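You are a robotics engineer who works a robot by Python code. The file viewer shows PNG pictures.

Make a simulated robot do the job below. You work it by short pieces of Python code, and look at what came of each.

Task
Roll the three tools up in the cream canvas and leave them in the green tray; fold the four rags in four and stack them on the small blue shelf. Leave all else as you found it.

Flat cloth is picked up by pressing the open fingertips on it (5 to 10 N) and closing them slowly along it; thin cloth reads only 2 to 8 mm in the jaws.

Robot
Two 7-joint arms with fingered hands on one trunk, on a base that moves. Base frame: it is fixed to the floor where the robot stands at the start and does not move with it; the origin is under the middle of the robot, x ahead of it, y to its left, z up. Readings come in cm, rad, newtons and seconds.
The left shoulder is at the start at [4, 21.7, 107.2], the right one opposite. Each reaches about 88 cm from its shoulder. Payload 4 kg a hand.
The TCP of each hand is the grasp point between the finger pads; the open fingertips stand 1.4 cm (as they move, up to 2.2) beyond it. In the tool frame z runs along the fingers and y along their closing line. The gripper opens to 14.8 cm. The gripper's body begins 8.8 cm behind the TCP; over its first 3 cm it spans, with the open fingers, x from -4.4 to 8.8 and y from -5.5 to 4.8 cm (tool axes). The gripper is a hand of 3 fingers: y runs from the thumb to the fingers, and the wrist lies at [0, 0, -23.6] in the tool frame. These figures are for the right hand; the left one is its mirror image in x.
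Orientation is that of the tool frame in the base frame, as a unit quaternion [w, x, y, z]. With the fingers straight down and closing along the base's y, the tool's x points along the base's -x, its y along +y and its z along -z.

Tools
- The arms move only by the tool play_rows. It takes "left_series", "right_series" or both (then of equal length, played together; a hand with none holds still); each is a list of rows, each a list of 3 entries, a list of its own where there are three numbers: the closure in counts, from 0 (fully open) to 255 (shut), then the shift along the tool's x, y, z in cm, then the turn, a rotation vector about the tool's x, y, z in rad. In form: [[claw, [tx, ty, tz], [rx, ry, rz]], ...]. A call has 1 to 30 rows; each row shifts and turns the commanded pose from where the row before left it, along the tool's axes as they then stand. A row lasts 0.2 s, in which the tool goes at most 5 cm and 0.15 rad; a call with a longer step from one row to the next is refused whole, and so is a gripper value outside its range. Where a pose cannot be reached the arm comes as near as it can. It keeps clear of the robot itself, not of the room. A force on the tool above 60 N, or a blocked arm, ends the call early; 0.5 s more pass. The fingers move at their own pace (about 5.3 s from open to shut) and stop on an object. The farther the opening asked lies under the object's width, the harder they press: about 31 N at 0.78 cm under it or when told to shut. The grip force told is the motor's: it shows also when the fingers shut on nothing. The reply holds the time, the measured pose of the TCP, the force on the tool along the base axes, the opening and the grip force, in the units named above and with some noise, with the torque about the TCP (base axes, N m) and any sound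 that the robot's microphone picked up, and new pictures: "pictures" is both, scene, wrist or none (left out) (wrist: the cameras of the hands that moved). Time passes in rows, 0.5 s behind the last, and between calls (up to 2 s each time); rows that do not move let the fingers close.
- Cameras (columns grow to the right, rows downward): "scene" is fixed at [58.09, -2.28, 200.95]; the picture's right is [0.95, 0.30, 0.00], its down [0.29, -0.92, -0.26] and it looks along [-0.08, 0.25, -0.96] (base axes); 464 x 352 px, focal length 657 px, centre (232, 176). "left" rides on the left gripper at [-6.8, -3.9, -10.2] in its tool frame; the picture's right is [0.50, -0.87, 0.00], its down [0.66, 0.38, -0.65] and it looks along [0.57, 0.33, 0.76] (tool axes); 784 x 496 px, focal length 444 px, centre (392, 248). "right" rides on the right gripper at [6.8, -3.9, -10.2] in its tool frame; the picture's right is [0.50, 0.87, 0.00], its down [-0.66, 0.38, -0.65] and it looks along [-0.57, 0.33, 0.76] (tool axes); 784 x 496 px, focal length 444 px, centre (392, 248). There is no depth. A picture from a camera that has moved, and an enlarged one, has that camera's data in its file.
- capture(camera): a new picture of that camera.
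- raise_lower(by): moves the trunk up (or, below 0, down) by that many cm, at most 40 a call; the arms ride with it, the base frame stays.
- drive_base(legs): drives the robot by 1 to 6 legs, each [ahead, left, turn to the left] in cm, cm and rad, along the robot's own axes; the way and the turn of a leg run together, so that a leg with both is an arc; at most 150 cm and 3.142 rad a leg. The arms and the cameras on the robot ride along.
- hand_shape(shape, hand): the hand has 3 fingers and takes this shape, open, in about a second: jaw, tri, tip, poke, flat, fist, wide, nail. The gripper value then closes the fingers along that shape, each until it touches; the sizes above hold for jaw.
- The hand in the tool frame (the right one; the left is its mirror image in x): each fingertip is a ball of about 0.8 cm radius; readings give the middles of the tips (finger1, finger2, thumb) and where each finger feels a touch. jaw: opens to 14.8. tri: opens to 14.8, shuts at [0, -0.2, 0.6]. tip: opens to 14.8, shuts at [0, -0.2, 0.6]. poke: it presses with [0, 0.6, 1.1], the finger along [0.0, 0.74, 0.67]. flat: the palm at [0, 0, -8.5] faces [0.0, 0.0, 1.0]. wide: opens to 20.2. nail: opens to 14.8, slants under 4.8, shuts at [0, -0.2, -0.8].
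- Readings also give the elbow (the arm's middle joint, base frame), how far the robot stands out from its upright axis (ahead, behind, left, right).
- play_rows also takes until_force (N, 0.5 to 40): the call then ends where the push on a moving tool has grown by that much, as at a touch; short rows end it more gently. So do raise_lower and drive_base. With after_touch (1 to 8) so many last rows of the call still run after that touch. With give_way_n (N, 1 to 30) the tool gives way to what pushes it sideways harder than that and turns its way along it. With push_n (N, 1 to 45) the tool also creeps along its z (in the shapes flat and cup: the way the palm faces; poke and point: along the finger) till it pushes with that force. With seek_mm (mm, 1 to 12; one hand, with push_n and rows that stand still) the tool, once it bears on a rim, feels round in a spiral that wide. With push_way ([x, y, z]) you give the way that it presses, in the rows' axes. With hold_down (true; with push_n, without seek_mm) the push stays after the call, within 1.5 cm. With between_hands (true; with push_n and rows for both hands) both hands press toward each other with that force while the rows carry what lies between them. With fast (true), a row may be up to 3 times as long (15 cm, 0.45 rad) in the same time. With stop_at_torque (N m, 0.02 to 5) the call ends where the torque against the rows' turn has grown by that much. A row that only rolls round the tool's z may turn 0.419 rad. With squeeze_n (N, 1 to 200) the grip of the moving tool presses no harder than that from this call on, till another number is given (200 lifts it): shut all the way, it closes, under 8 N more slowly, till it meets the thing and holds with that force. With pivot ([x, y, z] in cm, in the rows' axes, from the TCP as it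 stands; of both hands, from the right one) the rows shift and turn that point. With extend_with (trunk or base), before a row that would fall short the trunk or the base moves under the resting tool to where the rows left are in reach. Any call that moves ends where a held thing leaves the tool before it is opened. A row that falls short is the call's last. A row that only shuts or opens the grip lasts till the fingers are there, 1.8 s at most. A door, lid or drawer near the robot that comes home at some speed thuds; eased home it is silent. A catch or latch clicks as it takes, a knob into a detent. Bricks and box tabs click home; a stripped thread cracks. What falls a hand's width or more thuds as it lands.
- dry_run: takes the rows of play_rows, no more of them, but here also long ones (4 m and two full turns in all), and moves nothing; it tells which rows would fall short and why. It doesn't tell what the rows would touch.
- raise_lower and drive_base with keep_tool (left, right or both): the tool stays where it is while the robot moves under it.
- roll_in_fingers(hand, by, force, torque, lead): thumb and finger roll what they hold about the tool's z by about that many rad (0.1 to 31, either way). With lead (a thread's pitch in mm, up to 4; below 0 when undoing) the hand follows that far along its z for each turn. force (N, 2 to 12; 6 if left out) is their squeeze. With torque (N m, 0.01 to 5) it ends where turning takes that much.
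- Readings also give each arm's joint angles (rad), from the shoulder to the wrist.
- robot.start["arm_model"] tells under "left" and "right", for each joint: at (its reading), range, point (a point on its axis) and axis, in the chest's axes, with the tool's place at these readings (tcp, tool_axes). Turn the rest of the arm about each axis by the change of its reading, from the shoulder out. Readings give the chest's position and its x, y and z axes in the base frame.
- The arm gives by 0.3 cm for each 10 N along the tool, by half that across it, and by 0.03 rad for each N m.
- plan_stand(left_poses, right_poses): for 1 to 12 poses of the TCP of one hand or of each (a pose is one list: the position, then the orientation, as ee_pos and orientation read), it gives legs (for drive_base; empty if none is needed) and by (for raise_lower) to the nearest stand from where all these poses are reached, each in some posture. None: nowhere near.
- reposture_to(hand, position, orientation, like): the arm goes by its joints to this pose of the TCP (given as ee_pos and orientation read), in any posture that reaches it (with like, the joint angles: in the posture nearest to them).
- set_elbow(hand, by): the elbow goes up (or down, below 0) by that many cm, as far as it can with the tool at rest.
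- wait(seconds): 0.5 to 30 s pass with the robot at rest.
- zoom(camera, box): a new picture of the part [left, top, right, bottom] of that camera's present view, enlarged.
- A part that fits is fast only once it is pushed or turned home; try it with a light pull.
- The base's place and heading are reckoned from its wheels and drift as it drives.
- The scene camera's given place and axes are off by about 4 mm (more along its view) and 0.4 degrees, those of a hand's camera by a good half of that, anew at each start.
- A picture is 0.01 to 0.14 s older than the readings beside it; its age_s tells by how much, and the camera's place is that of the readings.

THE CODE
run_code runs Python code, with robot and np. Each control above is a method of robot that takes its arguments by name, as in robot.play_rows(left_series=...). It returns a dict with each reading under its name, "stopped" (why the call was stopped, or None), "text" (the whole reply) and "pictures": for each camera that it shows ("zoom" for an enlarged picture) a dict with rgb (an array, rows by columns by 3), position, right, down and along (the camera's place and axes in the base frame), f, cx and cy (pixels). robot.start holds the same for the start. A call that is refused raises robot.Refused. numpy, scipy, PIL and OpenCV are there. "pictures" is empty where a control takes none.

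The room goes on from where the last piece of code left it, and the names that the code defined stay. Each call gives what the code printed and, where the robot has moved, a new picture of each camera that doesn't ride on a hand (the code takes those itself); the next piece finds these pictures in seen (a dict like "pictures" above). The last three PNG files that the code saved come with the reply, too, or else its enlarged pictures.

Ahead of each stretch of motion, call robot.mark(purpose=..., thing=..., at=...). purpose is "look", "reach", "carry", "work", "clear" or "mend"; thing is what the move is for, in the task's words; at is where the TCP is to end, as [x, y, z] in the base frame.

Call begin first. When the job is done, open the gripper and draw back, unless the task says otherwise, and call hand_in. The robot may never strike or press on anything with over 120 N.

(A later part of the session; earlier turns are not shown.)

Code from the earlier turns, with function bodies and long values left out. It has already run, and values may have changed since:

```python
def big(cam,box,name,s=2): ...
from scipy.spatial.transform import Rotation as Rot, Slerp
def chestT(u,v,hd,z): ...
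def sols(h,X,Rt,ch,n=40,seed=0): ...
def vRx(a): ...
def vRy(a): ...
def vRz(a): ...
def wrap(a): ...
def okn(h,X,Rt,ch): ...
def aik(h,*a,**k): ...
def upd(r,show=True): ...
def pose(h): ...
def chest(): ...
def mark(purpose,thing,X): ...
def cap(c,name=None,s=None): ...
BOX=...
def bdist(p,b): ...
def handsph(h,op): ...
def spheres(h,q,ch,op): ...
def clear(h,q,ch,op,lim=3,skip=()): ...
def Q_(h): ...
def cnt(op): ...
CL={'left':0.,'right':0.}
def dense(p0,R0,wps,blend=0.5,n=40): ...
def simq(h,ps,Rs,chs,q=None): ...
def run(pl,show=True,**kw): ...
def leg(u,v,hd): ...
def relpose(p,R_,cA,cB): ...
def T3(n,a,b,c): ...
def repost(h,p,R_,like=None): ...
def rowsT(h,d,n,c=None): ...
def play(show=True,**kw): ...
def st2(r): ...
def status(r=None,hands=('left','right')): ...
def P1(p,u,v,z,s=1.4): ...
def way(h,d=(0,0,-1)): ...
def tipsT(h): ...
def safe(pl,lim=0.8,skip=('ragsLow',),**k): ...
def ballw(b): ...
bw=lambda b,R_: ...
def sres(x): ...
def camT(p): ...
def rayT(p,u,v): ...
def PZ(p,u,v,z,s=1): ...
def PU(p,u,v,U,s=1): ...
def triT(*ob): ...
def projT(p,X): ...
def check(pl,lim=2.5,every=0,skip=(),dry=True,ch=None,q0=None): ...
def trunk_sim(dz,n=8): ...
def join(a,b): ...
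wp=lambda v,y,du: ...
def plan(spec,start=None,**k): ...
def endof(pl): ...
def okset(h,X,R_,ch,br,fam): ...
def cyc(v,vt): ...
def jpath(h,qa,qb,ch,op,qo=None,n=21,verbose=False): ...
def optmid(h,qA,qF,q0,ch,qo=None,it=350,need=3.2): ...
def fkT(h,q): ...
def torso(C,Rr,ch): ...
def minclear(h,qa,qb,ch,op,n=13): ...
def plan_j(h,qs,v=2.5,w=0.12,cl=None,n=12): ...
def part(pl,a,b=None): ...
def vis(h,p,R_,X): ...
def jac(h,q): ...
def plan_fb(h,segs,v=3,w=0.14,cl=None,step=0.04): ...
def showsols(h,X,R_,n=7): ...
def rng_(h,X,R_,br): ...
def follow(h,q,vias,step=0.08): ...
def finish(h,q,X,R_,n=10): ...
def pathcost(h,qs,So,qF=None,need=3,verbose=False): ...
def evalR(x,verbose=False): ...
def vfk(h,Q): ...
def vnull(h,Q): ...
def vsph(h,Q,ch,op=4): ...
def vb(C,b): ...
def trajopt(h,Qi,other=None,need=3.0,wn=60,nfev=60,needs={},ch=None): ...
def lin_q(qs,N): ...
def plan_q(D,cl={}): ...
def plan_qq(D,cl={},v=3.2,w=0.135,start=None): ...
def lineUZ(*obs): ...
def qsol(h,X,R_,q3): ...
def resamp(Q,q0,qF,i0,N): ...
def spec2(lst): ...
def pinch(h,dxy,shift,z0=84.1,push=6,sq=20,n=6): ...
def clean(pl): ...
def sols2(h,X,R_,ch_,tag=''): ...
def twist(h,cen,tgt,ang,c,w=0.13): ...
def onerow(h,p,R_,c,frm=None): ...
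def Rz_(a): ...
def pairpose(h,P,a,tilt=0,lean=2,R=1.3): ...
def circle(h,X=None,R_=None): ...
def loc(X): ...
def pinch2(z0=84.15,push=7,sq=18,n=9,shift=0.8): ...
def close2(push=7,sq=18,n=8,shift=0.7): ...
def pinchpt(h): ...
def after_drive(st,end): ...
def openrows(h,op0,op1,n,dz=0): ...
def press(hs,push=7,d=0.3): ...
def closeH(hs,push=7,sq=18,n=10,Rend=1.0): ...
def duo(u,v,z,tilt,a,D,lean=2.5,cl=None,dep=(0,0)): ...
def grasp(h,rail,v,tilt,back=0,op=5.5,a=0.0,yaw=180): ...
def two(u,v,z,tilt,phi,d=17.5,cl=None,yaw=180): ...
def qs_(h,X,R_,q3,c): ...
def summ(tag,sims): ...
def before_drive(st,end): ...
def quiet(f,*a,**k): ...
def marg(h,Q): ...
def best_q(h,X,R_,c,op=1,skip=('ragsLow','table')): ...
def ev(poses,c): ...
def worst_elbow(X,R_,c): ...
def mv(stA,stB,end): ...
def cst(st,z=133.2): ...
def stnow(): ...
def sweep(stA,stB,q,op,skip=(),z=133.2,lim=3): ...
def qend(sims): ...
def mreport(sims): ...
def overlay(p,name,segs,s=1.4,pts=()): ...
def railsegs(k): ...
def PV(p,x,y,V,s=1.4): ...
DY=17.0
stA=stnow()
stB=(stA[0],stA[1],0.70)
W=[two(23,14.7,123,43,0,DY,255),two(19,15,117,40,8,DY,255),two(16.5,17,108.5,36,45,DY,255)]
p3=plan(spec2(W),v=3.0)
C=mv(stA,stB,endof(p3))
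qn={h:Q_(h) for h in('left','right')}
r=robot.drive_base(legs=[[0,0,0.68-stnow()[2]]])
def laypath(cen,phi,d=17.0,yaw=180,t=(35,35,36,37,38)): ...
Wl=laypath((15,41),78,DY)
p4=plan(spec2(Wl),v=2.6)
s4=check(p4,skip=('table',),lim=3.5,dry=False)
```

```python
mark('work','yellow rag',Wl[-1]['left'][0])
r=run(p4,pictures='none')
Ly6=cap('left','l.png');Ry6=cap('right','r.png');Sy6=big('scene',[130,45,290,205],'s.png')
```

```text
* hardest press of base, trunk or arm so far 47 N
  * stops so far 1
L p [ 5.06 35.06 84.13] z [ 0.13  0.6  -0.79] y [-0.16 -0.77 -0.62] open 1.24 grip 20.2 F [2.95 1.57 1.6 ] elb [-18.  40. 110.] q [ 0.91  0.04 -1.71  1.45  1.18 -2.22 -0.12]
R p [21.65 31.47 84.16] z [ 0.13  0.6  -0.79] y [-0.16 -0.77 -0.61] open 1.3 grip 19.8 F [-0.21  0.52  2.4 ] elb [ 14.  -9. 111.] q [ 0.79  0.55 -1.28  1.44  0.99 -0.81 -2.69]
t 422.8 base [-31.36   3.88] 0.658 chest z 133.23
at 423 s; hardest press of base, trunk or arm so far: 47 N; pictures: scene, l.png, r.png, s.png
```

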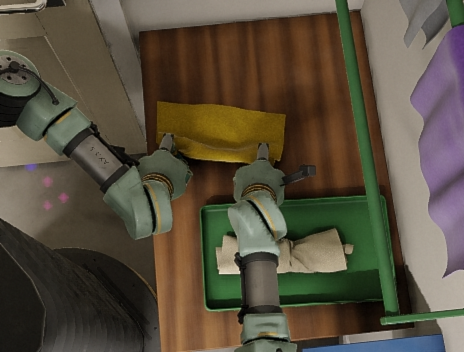

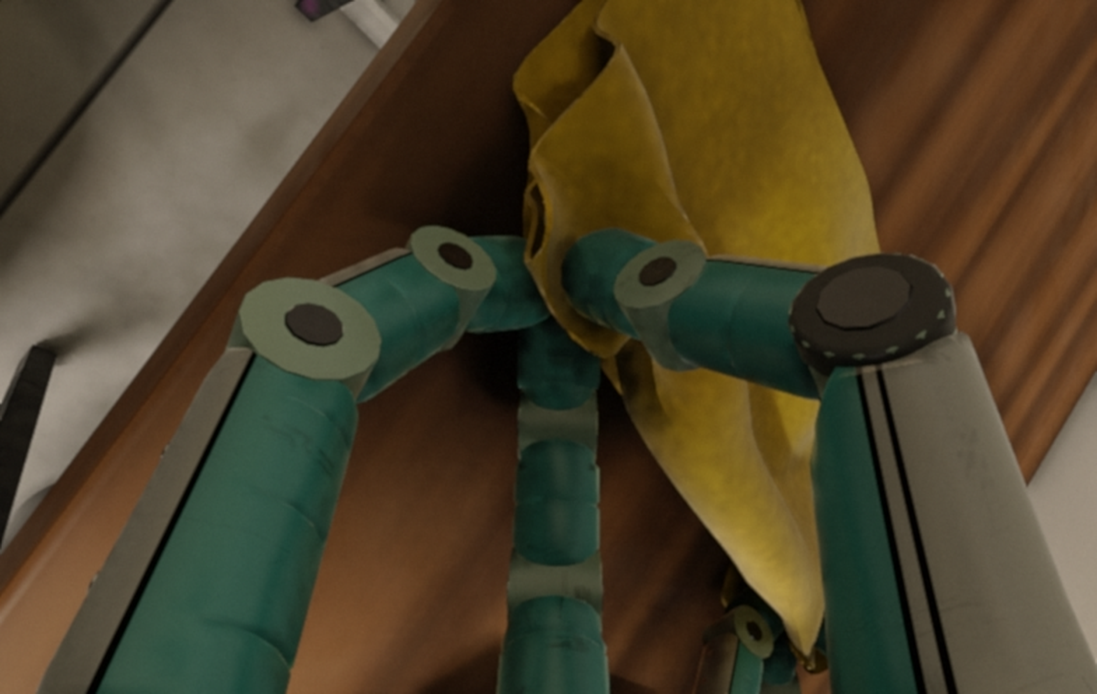

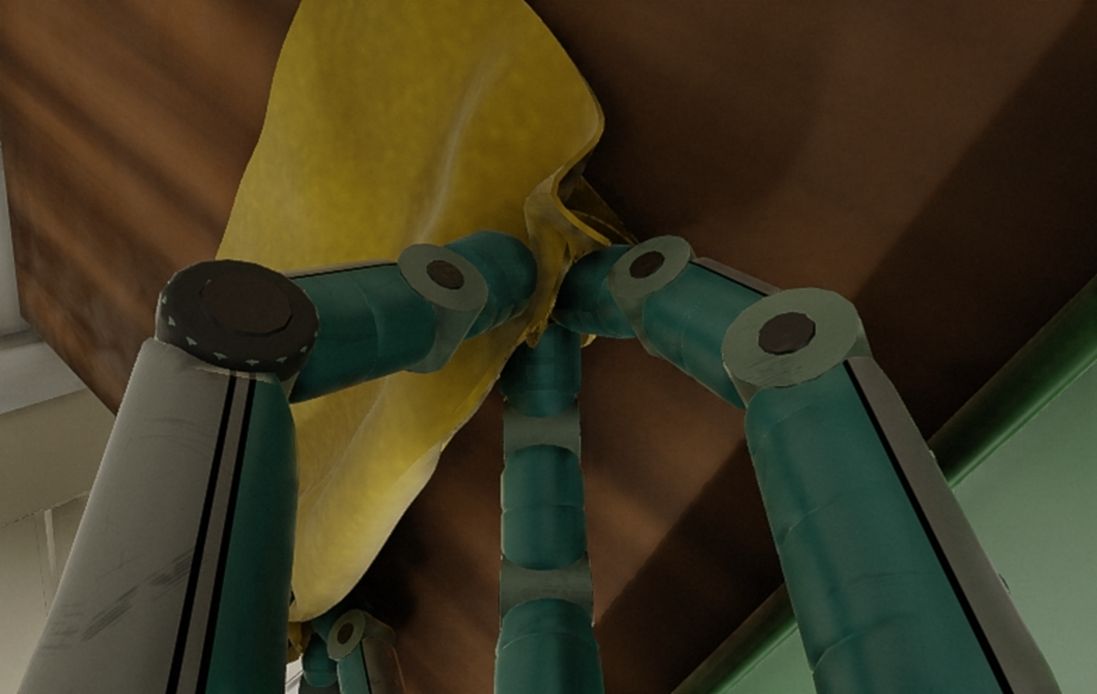

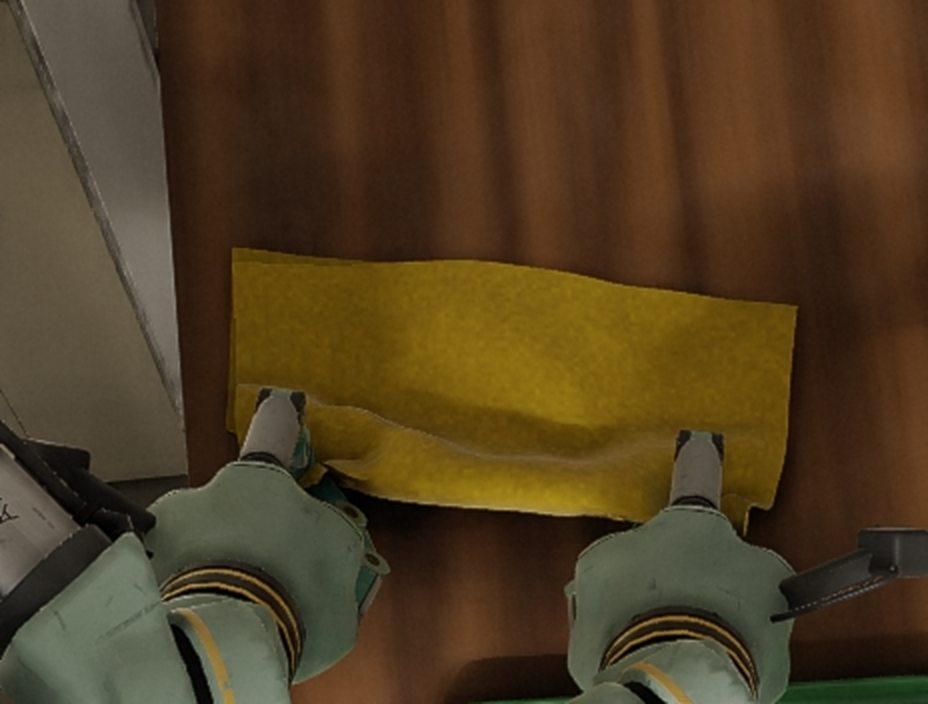

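```python
for n,(x,y) in dict(hemL=(233,248),hemLtop=(240,262),hemM=(500,262),hemR=(798,305),edgeR=(775,505),foldM=(500,510),edgeL=(227,430),tray=(800,683),tray2=(620,692),tabF1=(160,50),tabF2=(186,440)).items():
    z=84.6 if 'tray' in n else 84.5 if n=='foldM' else 82.3
    print(n,PZ(Sy6,x,y,z,2).round(1))
for h in('left','right'): print(h,tipsT(h).round(1))
print(projT(Sy6,tipsT('right')[2])*2,projT(Sy6,tipsT('left')[2])*2)
```

```text
hemL [ 2.9 47.2 82.3]
hemLtop [ 3.2 46.5 82.3]
hemM [14.5 45.4 82.3]
hemR [27.3 42.  82.3]
edgeR [25.2 33.1 82.3]
foldM [13.4 33.4 84.5]
edgeL [ 2.1 38.8 82.3]
tray [25.  24.6 84.6]
tray2 [17.6 25.  84.6]
tabF1 [ 0.3 57.  82.3]
tabF2 [ 0.3 38.6 82.3]
left [[ 4.6 35.2 83.6]
 [ 6.1 35.1 83.6]
 [ 5.2 36.2 84.8]]
right [[22.1 31.4 83.5]
 [20.8 31.8 83.6]
 [21.9 32.7 84.7]]
[702.48 504.51] [300.   463.64]
at 423 s; hardest press of base, trunk or arm so far: 47 N; pictures: none, as the robot has not moved
```

```python
f=np.array([np.cos(np.radians(78)),np.sin(np.radians(78)),0])
E1={h:(pose(h)[0]-2.4*f+np.array([0,0,-0.2]),pose(h)[1],255) for h in('left','right')}
p5=plan({h:[E1[h]] for h in E1},v=0.9)
mark('work','yellow rag',E1['left'][0]);r=run(p5,until_force=6,pictures='none')
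Sy7=big('scene',[130,45,290,205],'s.png');Ly7=cap('left','l.png');Ry7=cap('right','r.png')
```

```text
* hardest press of base, trunk or arm so far 47 N
  * stops so far 1
L p [ 4.54 32.69 83.92] z [ 0.13  0.6  -0.79] y [-0.16 -0.77 -0.62] open 1.27 grip 19.7 F [3.17 1.59 2.2 ] elb [-17.  38. 110.] q [ 0.88  0.   -1.71  1.45  1.2  -2.29 -0.06]
R p [21.14 29.12 84.01] z [ 0.13  0.6  -0.79] y [-0.16 -0.77 -0.61] open 1.3 grip 20.3 F [0.42 0.47 3.7 ] elb [ 14. -12. 111.] q [ 0.75  0.61 -1.25  1.51  0.97 -0.82 -2.68]
t 424.4 base [-31.37   3.88] 0.658 chest z 133.22
at 424 s; hardest press of base, trunk or arm so far: 47 N; pictures: scene, s.png, l.png, r.png
```

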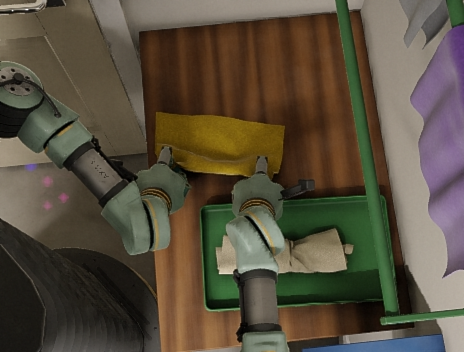

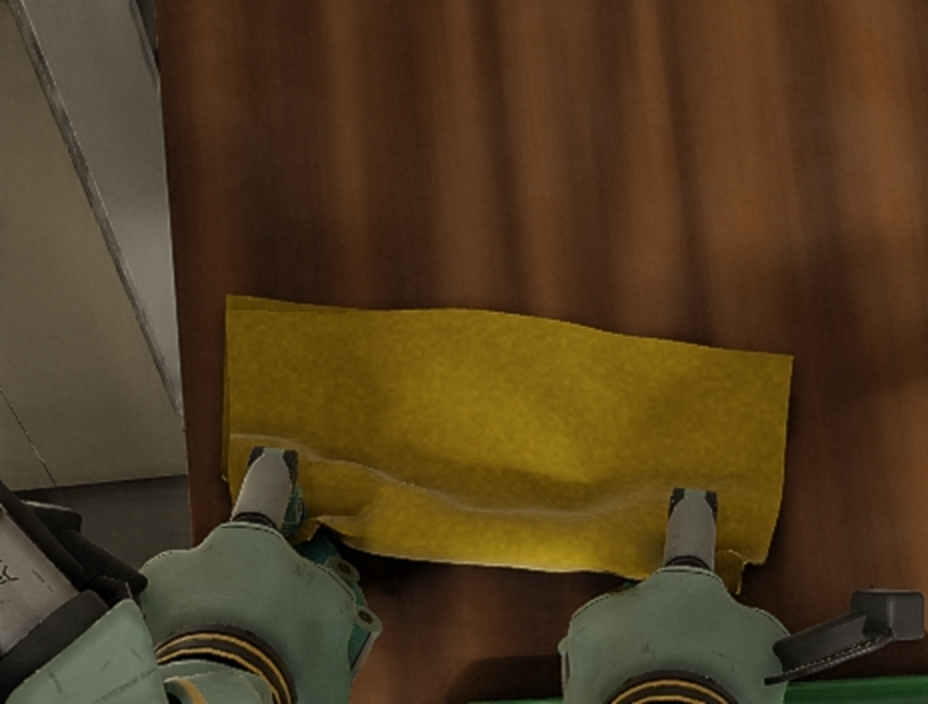

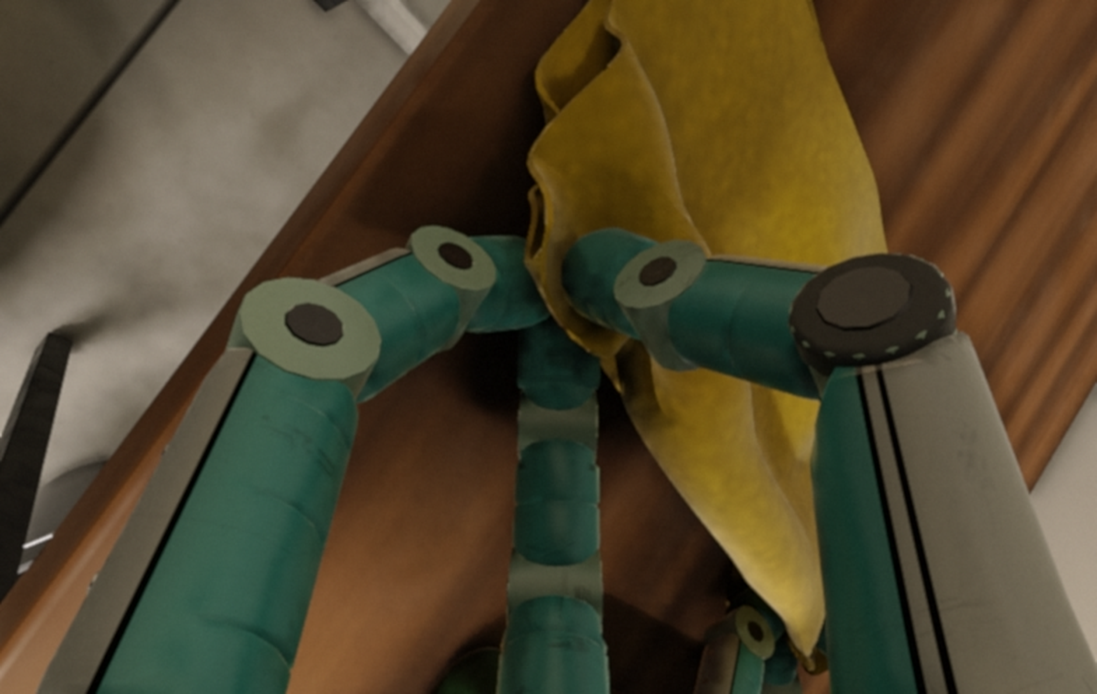

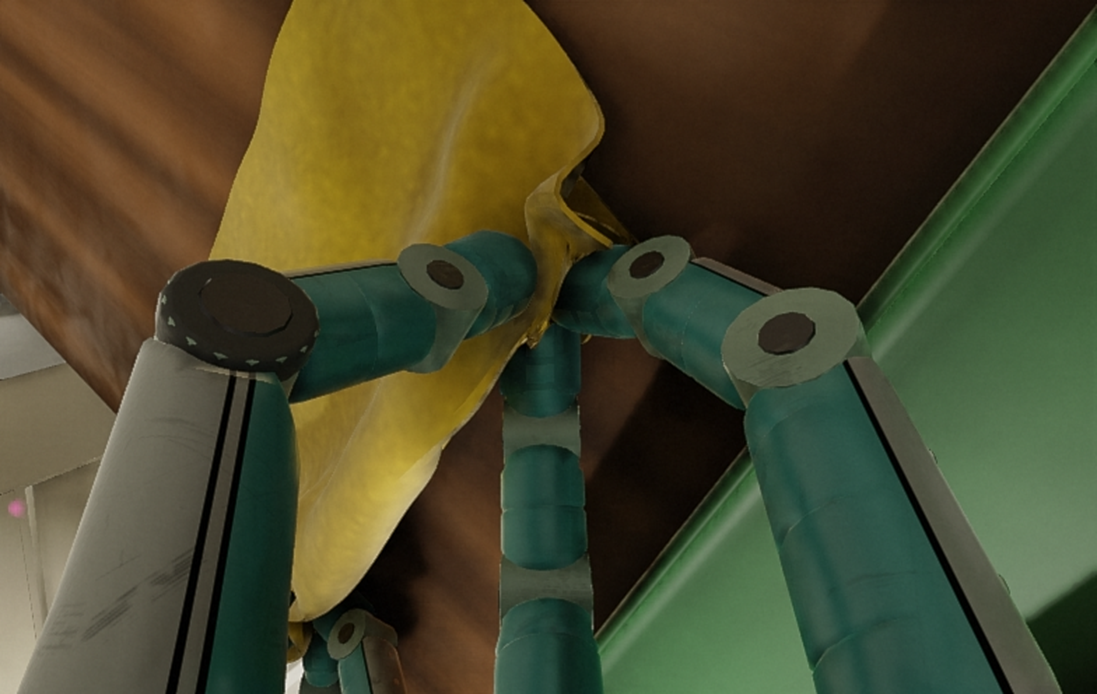

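```python
c=int(cnt(2.8))
rows=[[c,[0,0,0],[0,0,0]]]+[[c,[0,0,-0.5],[0,0,0]],[c,[0,0,-1.0],[0,0,0]],[c,[0,0,-1.5],[0,0,0]],[c,[0,0,-1.5],[0,0,0]]]
mark('clear','yellow rag',pose('left')[0]-4.5*pose('left')[1][:,2])
r=play(left_series=rows,right_series=rows,pictures='none')
Sy8=big('scene',[130,45,290,205],'s.png');Ly8=cap('left','l.png');Ry8=cap('right','r.png')
```

```text
* hardest press of base, trunk or arm so far 47 N
  * stops so far 1
L p [ 3.93 30.03 87.45] z [ 0.13  0.6  -0.79] y [-0.16 -0.77 -0.62] open 2.79 grip 0.0 F [1.89 1.37 1.3 ] elb [-17.  37. 110.] q [ 0.88 -0.02 -1.66  1.56  1.41 -2.57  0.15]
R p [20.59 26.44 87.42] z [ 0.13  0.6  -0.79] y [-0.17 -0.77 -0.61] open 2.73 grip 0.1 F [1.94 0.48 2.2 ] elb [ 15. -15. 112.] q [ 0.75  0.71 -1.24  1.69  0.98 -0.9  -2.58]
t 426.6 base [-31.36   3.87] 0.658 chest z 133.22
at 427 s; hardest press of base, trunk or arm so far: 47 N; pictures: scene, s.png, l.png, r.png
```

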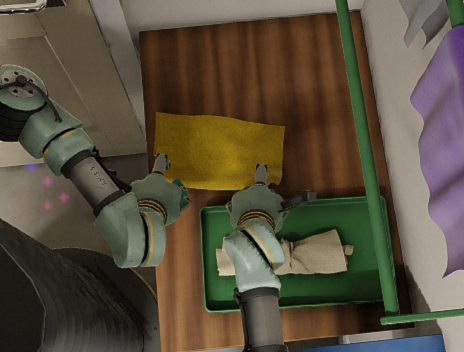

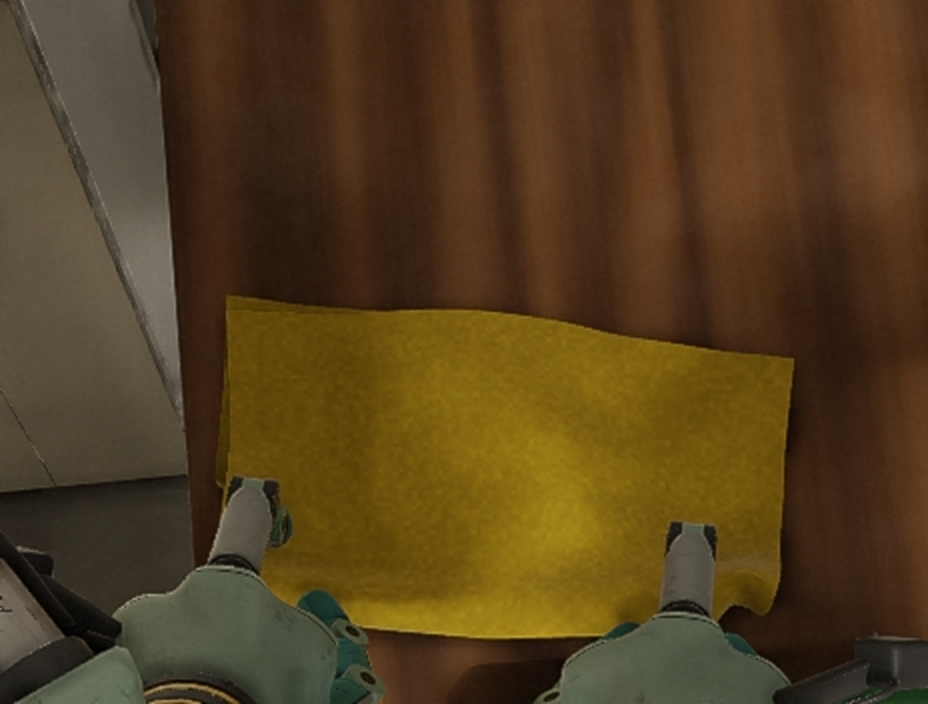

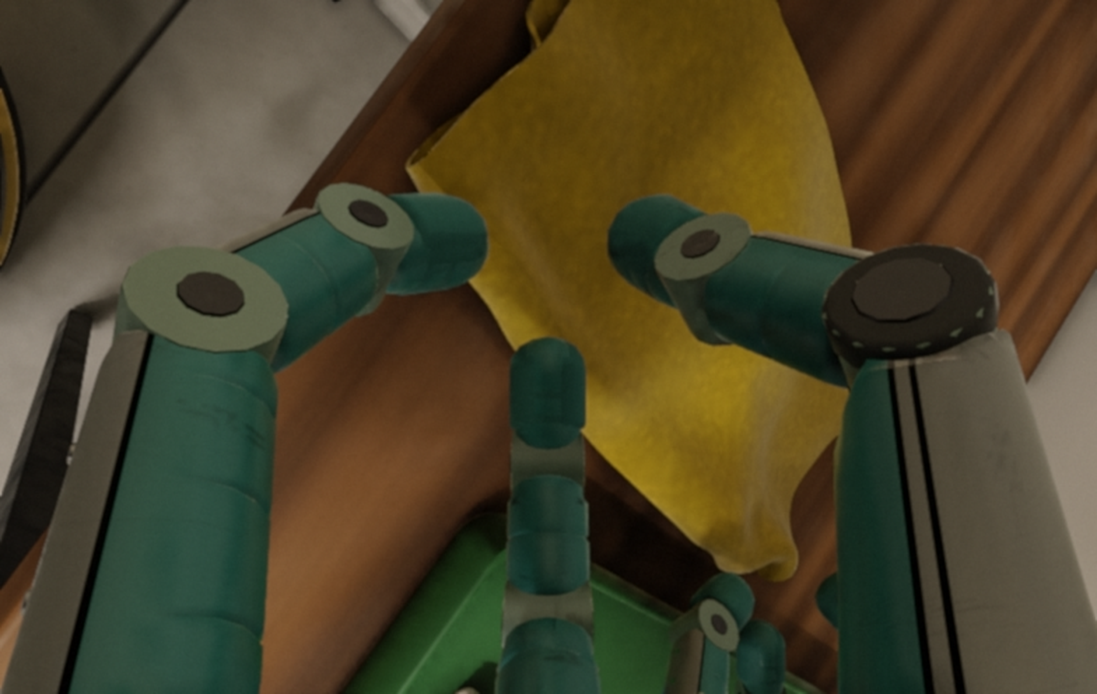

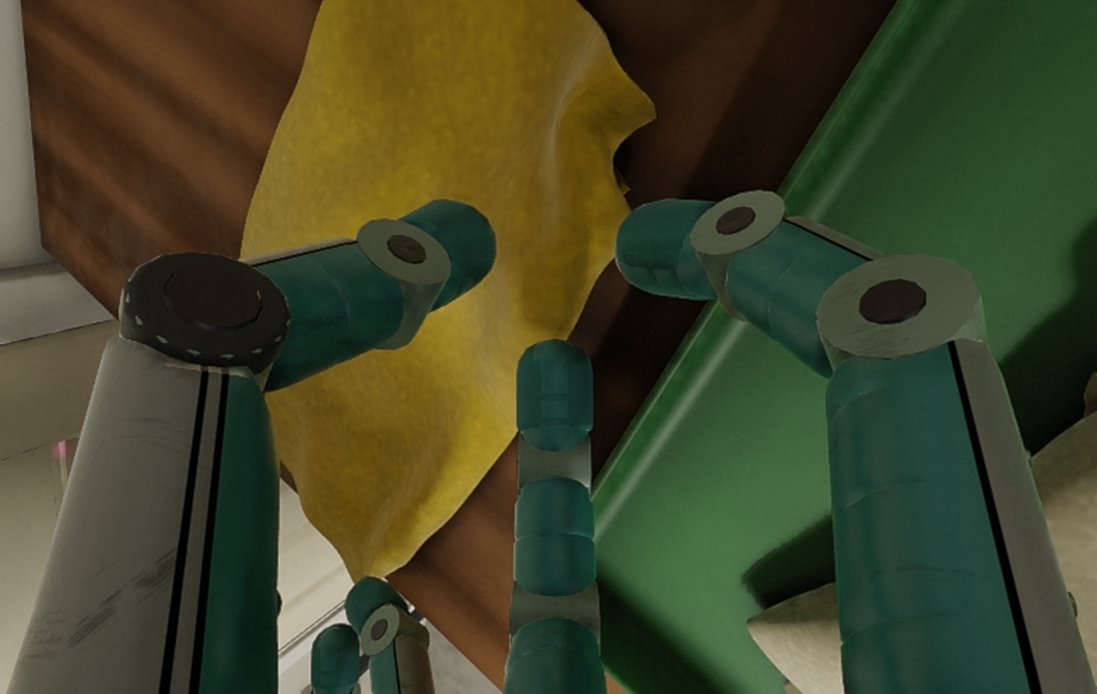

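```python
for n,(x,y) in dict(hemL=(227,296),hemLtop=(233,310),hemM=(500,312),hemR=(794,358),foldR=(770,612),foldM=(500,638),foldM2=(400,632),edgeL=(217,480)).items():
    print(n,PZ(Sy8,x,y,82.6,2).round(1))
print('foldL (left cam)',PZ(Ly8,407,165,82.7,1.4).round(1),'foldR',triT((Ly8,790,575,1.4),(Ry8,655,113,1.4)),'foldM',PZ(Ly8,620,475,82.7,1.4).round(1),PZ(Ry8,480,475,82.7,1.4).round(1))
print('hem',PZ(Ry8,250,200,82.4,1.4).round(1),PZ(Ly8,835,160,82.4,1.4).round(1))
print('tray rim',PZ(Ry8,895,0,84.4,1.4).round(1),PZ(Ry8,597,495,84.4,1.4).round(1),PZ(Ly8,490,513,84.4,1.4).round(1))
Z1=big('left',[240,0,480,152],'z1.png',1);Z2=big('right',[330,0,570,152],'z2.png',1)
```

```text
hemL [ 2.5 44.9 82.6]
hemLtop [ 2.7 44.2 82.6]
hemM [14.3 42.9 82.6]
hemR [26.8 39.5 82.6]
foldR [24.4 28.3 82.6]
foldM [12.9 28.3 82.6]
foldM2 [ 8.7 29.  82.6]
edgeL [ 1.5 36.5 82.6]
foldL (left cam) [ 1.3 31.4 82.7] foldR (array([24.53, 27.9 , 84.38]), [0.59, 0.59]) foldM [13.9 28.  82.7] [10.7 28.5 82.7]
hem [14.1 42.8 82.4] [14.6 42.8 82.4]
tray rim [27.9 24.  84.4] [14.8 24.2 84.4] [ 8.3 25.2 84.4]
at 427 s; hardest press of base, trunk or arm so far: 47 N; pictures: z1.png, z2.png
```

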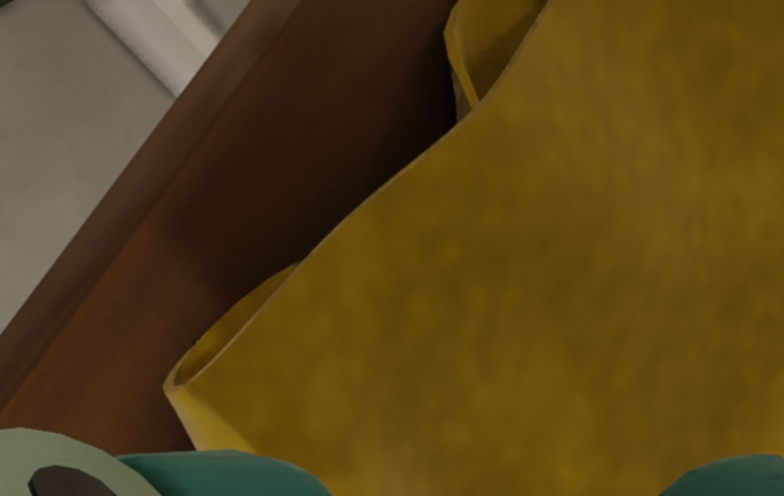

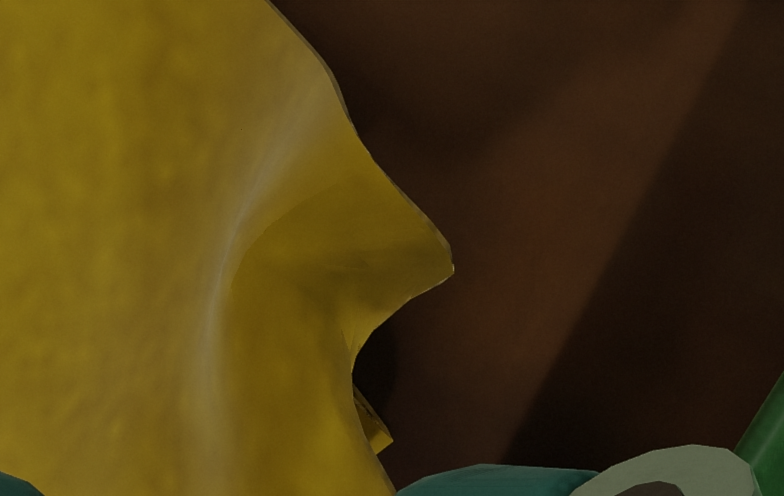

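```python
stC=(-31.3,8,0.36);s0=stnow()
def simdrive(poses,s0,s1,q0,n=12):
    chs=[cst(np.array(s0)*(1-t)+np.array(s1)*t) for t in np.linspace(0,1,n)];o={}
    for h in poses:
        sm=simq(h,[poses[h][0]]*n,[poses[h][1]]*n,chs,q0[h]);o[h]=sm
        print(h,'drive end q',sm[-1][0],'elb',sm[-1][2].round(0),'err',round(max(s[1] for s in sm),2),[clear(h,s[0],s[3],3,3,('table',)) for s in sm[::4]])
    mreport(o);return o
qn={h:Q_(h) for h in('left','right')}
o=simdrive({h:pose(h) for h in qn},s0,stC,qn)
aY=-9;e=np.array([-np.sin(np.radians(aY)),np.cos(np.radians(aY)),0]);OP=7.4;R4=(OP+1.6)/2
PL0=np.array([14.4,40.8,83.3])
H={'left':(*pairpose('left',[12.3,39,89.5],aY,8,1.5,R4),cnt(OP)),'right':(*pairpose('right',[12.5,28.5,90],aY,0,0,R4),cnt(OP))}
Wm={h:(pose(h)[0]*0.7+H[h][0]*0.3+np.array([0,0,1.5]),Rot.from_matrix([pose(h)[1],H[h][1]]).mean([.7,.3]).as_matrix(),cnt(OP)) for h in H}
p6=plan(spec2([Wm,H]));s6=check(p6,dry=False,skip=('table',));mreport(s6)
o=simdrive(H,s0,stC,qend(s6))
F={'left':(*pairpose('left',PL0+4.3*e,aY,0,1.5,R4),cnt(OP)),'right':(*pairpose('right',PL0+(4.3-10.6)*e,aY,0,0,R4),cnt(OP))}
p7=plan(spec2([F]),start=H);s7=check(p7,dry=False,ch=cst(stC),q0=qend(o),skip=('table',),lim=5);mreport(s7)
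```

```text
left drive end q [ 0.95  0.13 -1.76  1.71  1.78 -2.72  0.67] elb [ -8.  42. 112.] err 0.02 [{}, {}, {}]
right drive end q [ 0.87  0.45 -1.36  1.49  1.18 -0.88 -2.88] elb [ 10. -14. 112.] err 0.02 [{}, {}, {}]
    left min margin 0.14 joint 6 row 9
    right min margin 0.12 joint 7 row 11
left 11 rows; end q [ 1.01  0.17 -1.17  1.14  1.5  -1.73 -1.  ] elb [-18.3   45.4  114.93] maxerr 0.01 close: {}
right 11 rows; end q [ 0.99  0.38 -1.31  1.59  1.68 -1.95 -1.08] elb [ 15.6   -1.45 114.79] maxerr 0.01 close: {}
arm-arm (0.8, 'wrist', 'wrist', 5)
    left min margin 0.33 joint 6 row 0
    right min margin 0.41 joint 7 row 0
left drive end q [ 0.9   0.53 -1.15  1.56  1.53 -1.76 -0.65] elb [-16.  54. 114.] err 0.02 [{}, {'handle': ('elbow', 2.3)}, {'wallL': ('elbow', 2.7), 'handle': ('elbow', 0.4)}]
right drive end q [ 1.01  0.13 -1.35  1.44  1.65 -1.98 -1.27] elb [ 10.  -2. 114.] err 0.01 [{}, {}, {}]
    left min margin 0.57 joint 2 row 0
    right min margin 0.53 joint 2 row 11
left 4 rows; end q [ 0.94  0.37 -1.12  0.98  1.52 -1.67 -1.06] elb [-11.59  49.9  113.81] maxerr 0.01 close: {'wallL': ('elbow', 0.5, 0), 'handle': ('elbow', -0.2, 1)}
right 4 rows; end q [ 0.94 -0.11 -1.32  0.94  1.42 -1.74 -1.6 ] elb [  5.44   6.01 112.82] maxerr 0.0 close: {}
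arm-arm (4.3, 'wrist', 'wrist', 3)
    left min margin 0.77 joint 2 row 4
    right min margin 0.29 joint 2 row 4
at 427 s; hardest press of base, trunk or arm so far: 47 N; pictures: none, as the robot has not moved
```

```python
stC=(-31.3,5.5,0.42)
H={'left':(*pairpose('left',[13.6,40.3,89.5],aY,6,1.5,R4),cnt(OP)),'right':(*pairpose('right',[12.5,28.5,90],aY,0,0,R4),cnt(OP))}
def mixR(A,B_,t): return Rot.from_matrix([A,B_]).mean([1-t,t]).as_matrix()
Wm={'left':(np.array([7.5,37,91]),mixR(pose('left')[1],H['left'][1],.5),cnt(OP)),'right':(np.array([18.8,25.5,91]),mixR(pose('right')[1],H['right'][1],.45),cnt(OP))}
p6=plan(spec2([Wm,H]));s6=check(p6,dry=True,skip=('table',));mreport(s6)
o=simdrive(H,s0,stC,qend(s6));print(worst_elbow(*H['left'][:2],cst(stC)))
p7=plan(spec2([F]),start=H);s7=check(p7,dry=False,ch=cst(stC),q0=qend(o),skip=('table',),lim=5);mreport(s7)
```

```text
left 11 rows; end q [ 1.04  0.11 -1.14  0.98  1.51 -1.73 -1.09] elb [-16.26  44.   115.96] maxerr 0.01 close: {}
right 11 rows; end q [ 1.01  0.39 -1.34  1.59  1.68 -1.93 -1.08] elb [ 15.85  -1.4  115.24] maxerr 0.01 close: {}
dry: ['every row is in reach']
arm-arm (3.9, 'wrist', 'wrist', 7)
    left min margin 0.33 joint 6 row 0
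    right min margin 0.41 joint 7 row 0
left drive end q [ 0.95  0.44 -1.12  1.34  1.56 -1.78 -0.83] elb [-15.  51. 115.] err 0.02 [{}, {}, {'handle': ('elbow', 2.7)}]
right drive end q [ 1.03  0.14 -1.36  1.41  1.66 -1.95 -1.25] elb [ 11.  -2. 115.] err 0.01 [{}, {}, {}]
    left min margin 0.5 joint 2 row 0
    right min margin 0.54 joint 2 row 11
{'wallL': ('elbow', 1.6, -1.8), 'handle': ('elbow', 0.9, -0.9)}
left 4 rows; end q [ 0.98  0.27 -1.09  0.8   1.49 -1.65 -1.21] elb [-11.42  46.05 114.53] maxerr 0.01 close: {'wallL': ('elbow', 4.2, 0), 'handle': ('elbow', 1.6, 0)}
right 4 rows; end q [ 0.96 -0.12 -1.32  0.88  1.43 -1.7  -1.6 ] elb [  5.83   6.06 113.55] maxerr 0.01 close: {}
arm-arm (4.3, 'wrist', 'wrist', 4)
    left min margin 0.68 joint 2 row 4
    right min margin 0.29 joint 2 row 4
at 427 s; hardest press of base, trunk or arm so far: 47 N; pictures: scene
```

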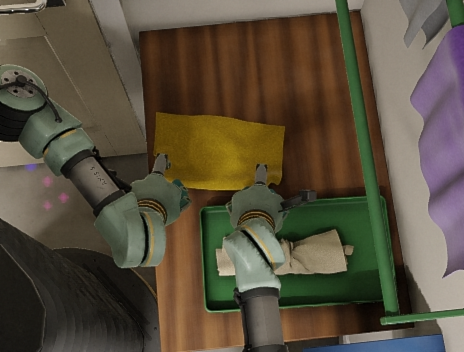

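```python
mark('reach','yellow rag',H['left'][0])
r=run(p6,pictures='none')
if not r['stopped']:
    r=robot.drive_base(legs=[leg(*stC)],keep_tool='both');upd(r)
Ly9=cap('left','l.png');Ry9=cap('right','r.png');Sy9=big('scene',[130,45,290,205],'s.png')
```

```text
* hardest press of base, trunk or arm so far 47 N
  * stops so far 1
L p [13.87 42.58 90.03] z [ 0.09 -0.04 -0.99] y [-0.15 -0.99  0.03] open 7.28 grip 0.0 F [ 0.94 -1.38  1.3 ] elb [-17.  44. 116.] q [ 1.04  0.11 -1.14  1.01  1.51 -1.76 -1.05]
R p [12.1  26.25 90.66] z [ 0.    0.01 -1.  ] y [-0.93 -0.36 -0.  ] open 7.35 grip 0.1 F [0.09 0.72 1.1 ] elb [ 16.  -2. 116.] q [ 1.03  0.41 -1.37  1.64  1.68 -1.9  -1.07]
t 429.4 base [-31.37   3.88] 0.658 chest z 133.22
  * hardest press of base, trunk or arm so far 47 N
  * stops so far 1
L p [13.79 42.69 90.05] z [ 0.1  -0.04 -0.99] y [-0.16 -0.99  0.03] open 7.28 grip 0.1 F [ 1.13 -0.15  1.3 ] elb [-16.  51. 115.] q [ 0.95  0.45 -1.11  1.38  1.57 -1.8  -0.79]
R p [12.03 26.33 90.7 ] z [-0.  0. -1.] y [-0.93 -0.36  0.  ] open 7.35 grip 0.1 F [-0.32  0.03  1.6 ] elb [ 12.  -2. 116.] q [ 1.05  0.15 -1.39  1.45  1.67 -1.93 -1.22]
t 432.0 base [-31.05   5.57] 0.419 chest z 133.13
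at 432 s; hardest press of base, trunk or arm so far: 47 N; pictures: scene, l.png, r.png, s.png
```

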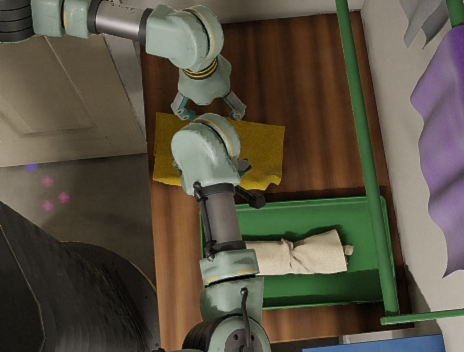

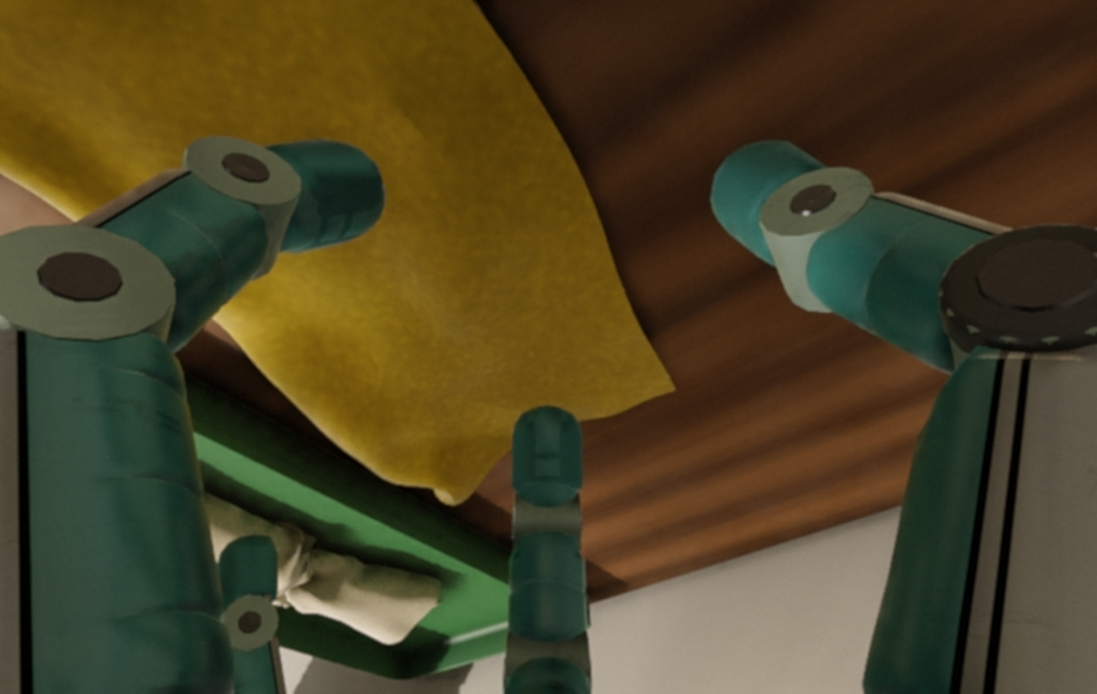

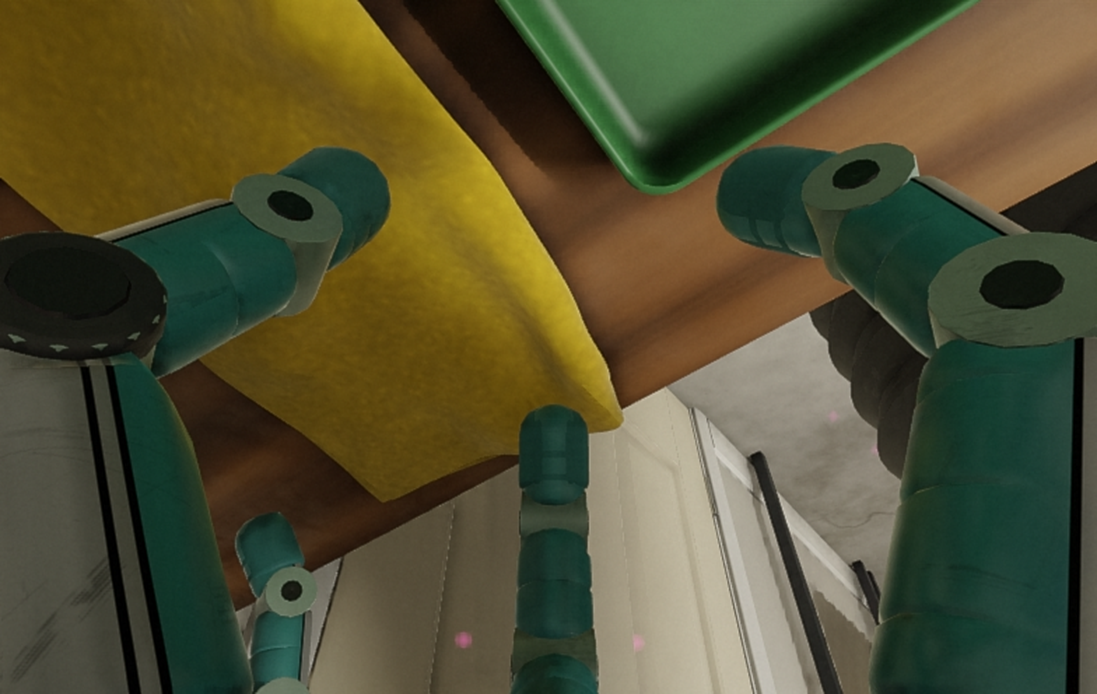

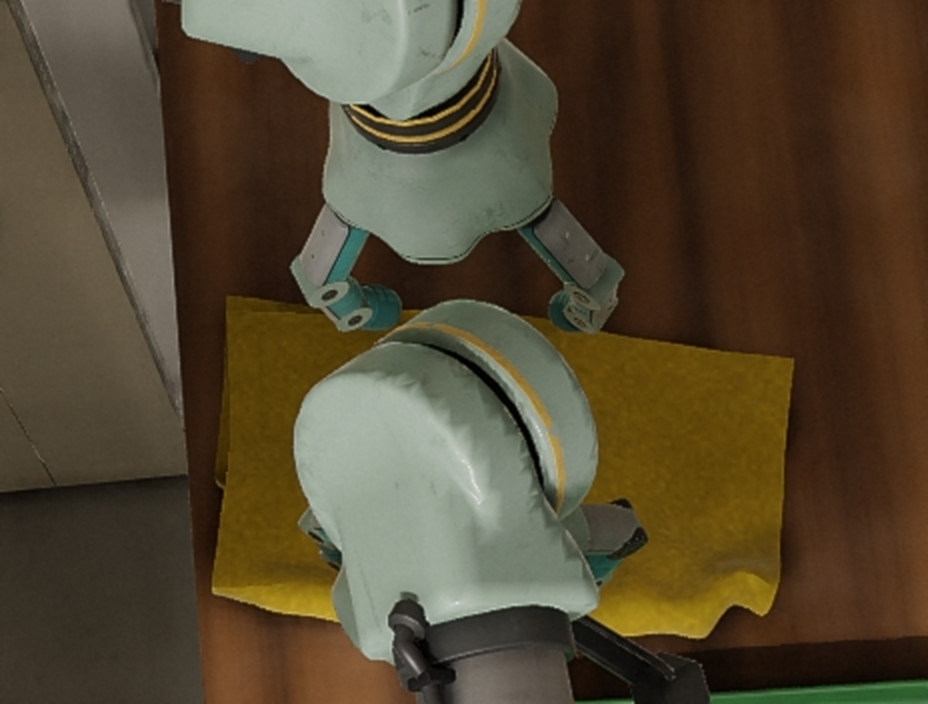

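```python
print('hemR',PZ(Ly9,675,391,82.35,1.4).round(2),'foldR',PZ(Ly9,455,505,83,1.4).round(2),'hem',PZ(Ly9,477,0,82.4,1.4).round(2),PZ(Ly9,590,195,82.4,1.4).round(2))
print('hemL',PZ(Ry9,385,502,82.2,1.4).round(2),'foldL',PZ(Ry9,621,425,82.6,1.4).round(2),'fold',PZ(Ry9,358,0,82.6,1.4).round(2),PZ(Ry9,490,160,82.6,1.4).round(2),'tray',PZ(Ry9,497,0,84.4,1.4).round(2),PZ(Ry9,625,178,84.4,1.4).round(2))
for n,(x,y) in dict(hemL=(227,296),hemR=(794,358),foldR=(770,612),foldL=(213,594)).items(): print(n,PZ(Sy9,x,y,82.5,2).round(2))
print([(2*projT(Sy9,t)).round() for t in tipsT('left')], tipsT('left'),tipsT('right'))
```

```text
hemR [26.74 39.63 82.35] foldR [26.63 26.39 83.  ] hem [10.02 43.77 82.4 ] [16.37 42.62 82.4 ]
hemL [ 2.7 44.6 82.2] foldL [ 0.34 31.74 82.6 ] fold [18.32 27.63 82.6 ] [12.9  27.93 82.6 ] tray [16.23 24.46 84.4 ] [10.6  24.67 84.4 ]
hemL [ 2.52 44.91 82.5 ]
hemR [26.79 39.54 82.5 ]
foldR [24.37 28.32 82.5 ]
foldL [ 0.98 31.51 82.5 ]
[array([393., 308.]), array([578., 311.]), array([493., 161.])] [[ 9.83 41.04 89.12]
 [17.37 39.83 89.91]
 [14.56 47.04 89.34]] [[11.39 22.05 90.01]
 [ 8.49 29.14 90.01]
 [16.22 27.96 90.06]]
at 432 s; hardest press of base, trunk or arm so far: 47 N; pictures: none, as the robot has not moved
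```

```python
aY=-9.5;e=np.array([-np.sin(np.radians(aY)),np.cos(np.radians(aY)),0])
PL0=np.array([14.6,40.75,83.55])
H1={'left':(*pairpose('left',PL0+[0,0,1.5],aY,0,1.5,R4),cnt(OP)),'right':(*pairpose('right',[12.9,30.0,89],aY,0,0,R4),cnt(OP))}
H2={'left':(*pairpose('left',PL0,aY,0,1.5,R4),cnt(OP)),'right':(*pairpose('right',[13,30.6,88.3],aY,0,0,R4),cnt(OP))}
p7=plan(spec2([H1,H2]),v=1.8);s7=check(p7,dry=False,skip=('table',))
mark('reach','yellow rag',H2['left'][0]);r=run(p7,pictures='none')
c=int(round(CL['left']))
mark('work','yellow rag',H2['left'][0]+4.5*e)
rows=[[c,[0,0,0.12],[0,0,0]]]*2+[[c,[0,0,0],[0,0,0]]]*2
sl=pose('left')[1].T@e
rows+=[[c,[float(x) for x in sl*k],[0,0,0]] for k in(0.4,0.8,0.9,0.9,0.8,0.5,0.2)]
r=play(left_series=rows,push_n=3.5,pictures='none')
Ly10=cap('left','l.png');Ry10=cap('right','r.png');Sy10=big('scene',[130,45,290,205],'s.png')
```

```text
left 5 rows; end q [ 0.95  0.29 -1.12  0.99  1.5  -1.72 -1.03] elb [-12.16  46.3  113.3 ] maxerr 0.02 close: {'handle': ('elbow', 1.2, 0)}
right 5 rows; end q [ 1.02  0.07 -1.37  1.28  1.61 -1.88 -1.32] elb [ 10.22   0.63 114.69] maxerr 0.02 close: {}
arm-arm (4.7, 'wrist', 'wrist', 5)
  * hardest press of base, trunk or arm so far 47 N
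  * stops so far 1
L p [15.07 42.87 84.02] z [-0.   -0.02 -1.  ] y [-0.16 -0.99  0.02] open 7.28 grip 0.0 F [ 0.09 -0.04  0.3 ] elb [-13.  46. 113.] q [ 0.94  0.3  -1.13  1.02  1.5  -1.73 -0.99]
R p [12.7  28.27 88.88] z [-0.  0. -1.] y [-0.94 -0.35  0.  ] open 7.35 grip 0.1 F [-0.33 -0.51  0.7 ] elb [ 10.   0. 115.] q [ 1.03  0.09 -1.38  1.31  1.61 -1.88 -1.3 ]
t 434.2 base [-31.05   5.57] 0.419 chest z 133.13
  * hardest press of base, trunk or arm so far 47 N
  * stops so far 1
L p [15.89 47.19 83.6 ] z [-0.   -0.03 -1.  ] y [-0.16 -0.99  0.03] open 7.28 grip 0.0 F [-0.1 -0.5  4.6] elb [-12.  46. 114.] q [ 0.98  0.28 -1.09  0.82  1.49 -1.66 -1.2 ]
R p [12.74 28.25 88.88] z [-0.  0. -1.] y [-0.94 -0.35  0.  ] open 7.35 grip 0.0 F [ 0.05 -0.13  1.2 ] elb [ 10.   0. 115.] q [ 1.03  0.09 -1.38  1.31  1.61 -1.88 -1.31]
t 437.0 base [-31.05   5.57] 0.419 chest z 133.13
at 437 s; hardest press of base, trunk or arm so far: 47 N; pictures: scene, l.png, r.png, s.png
```

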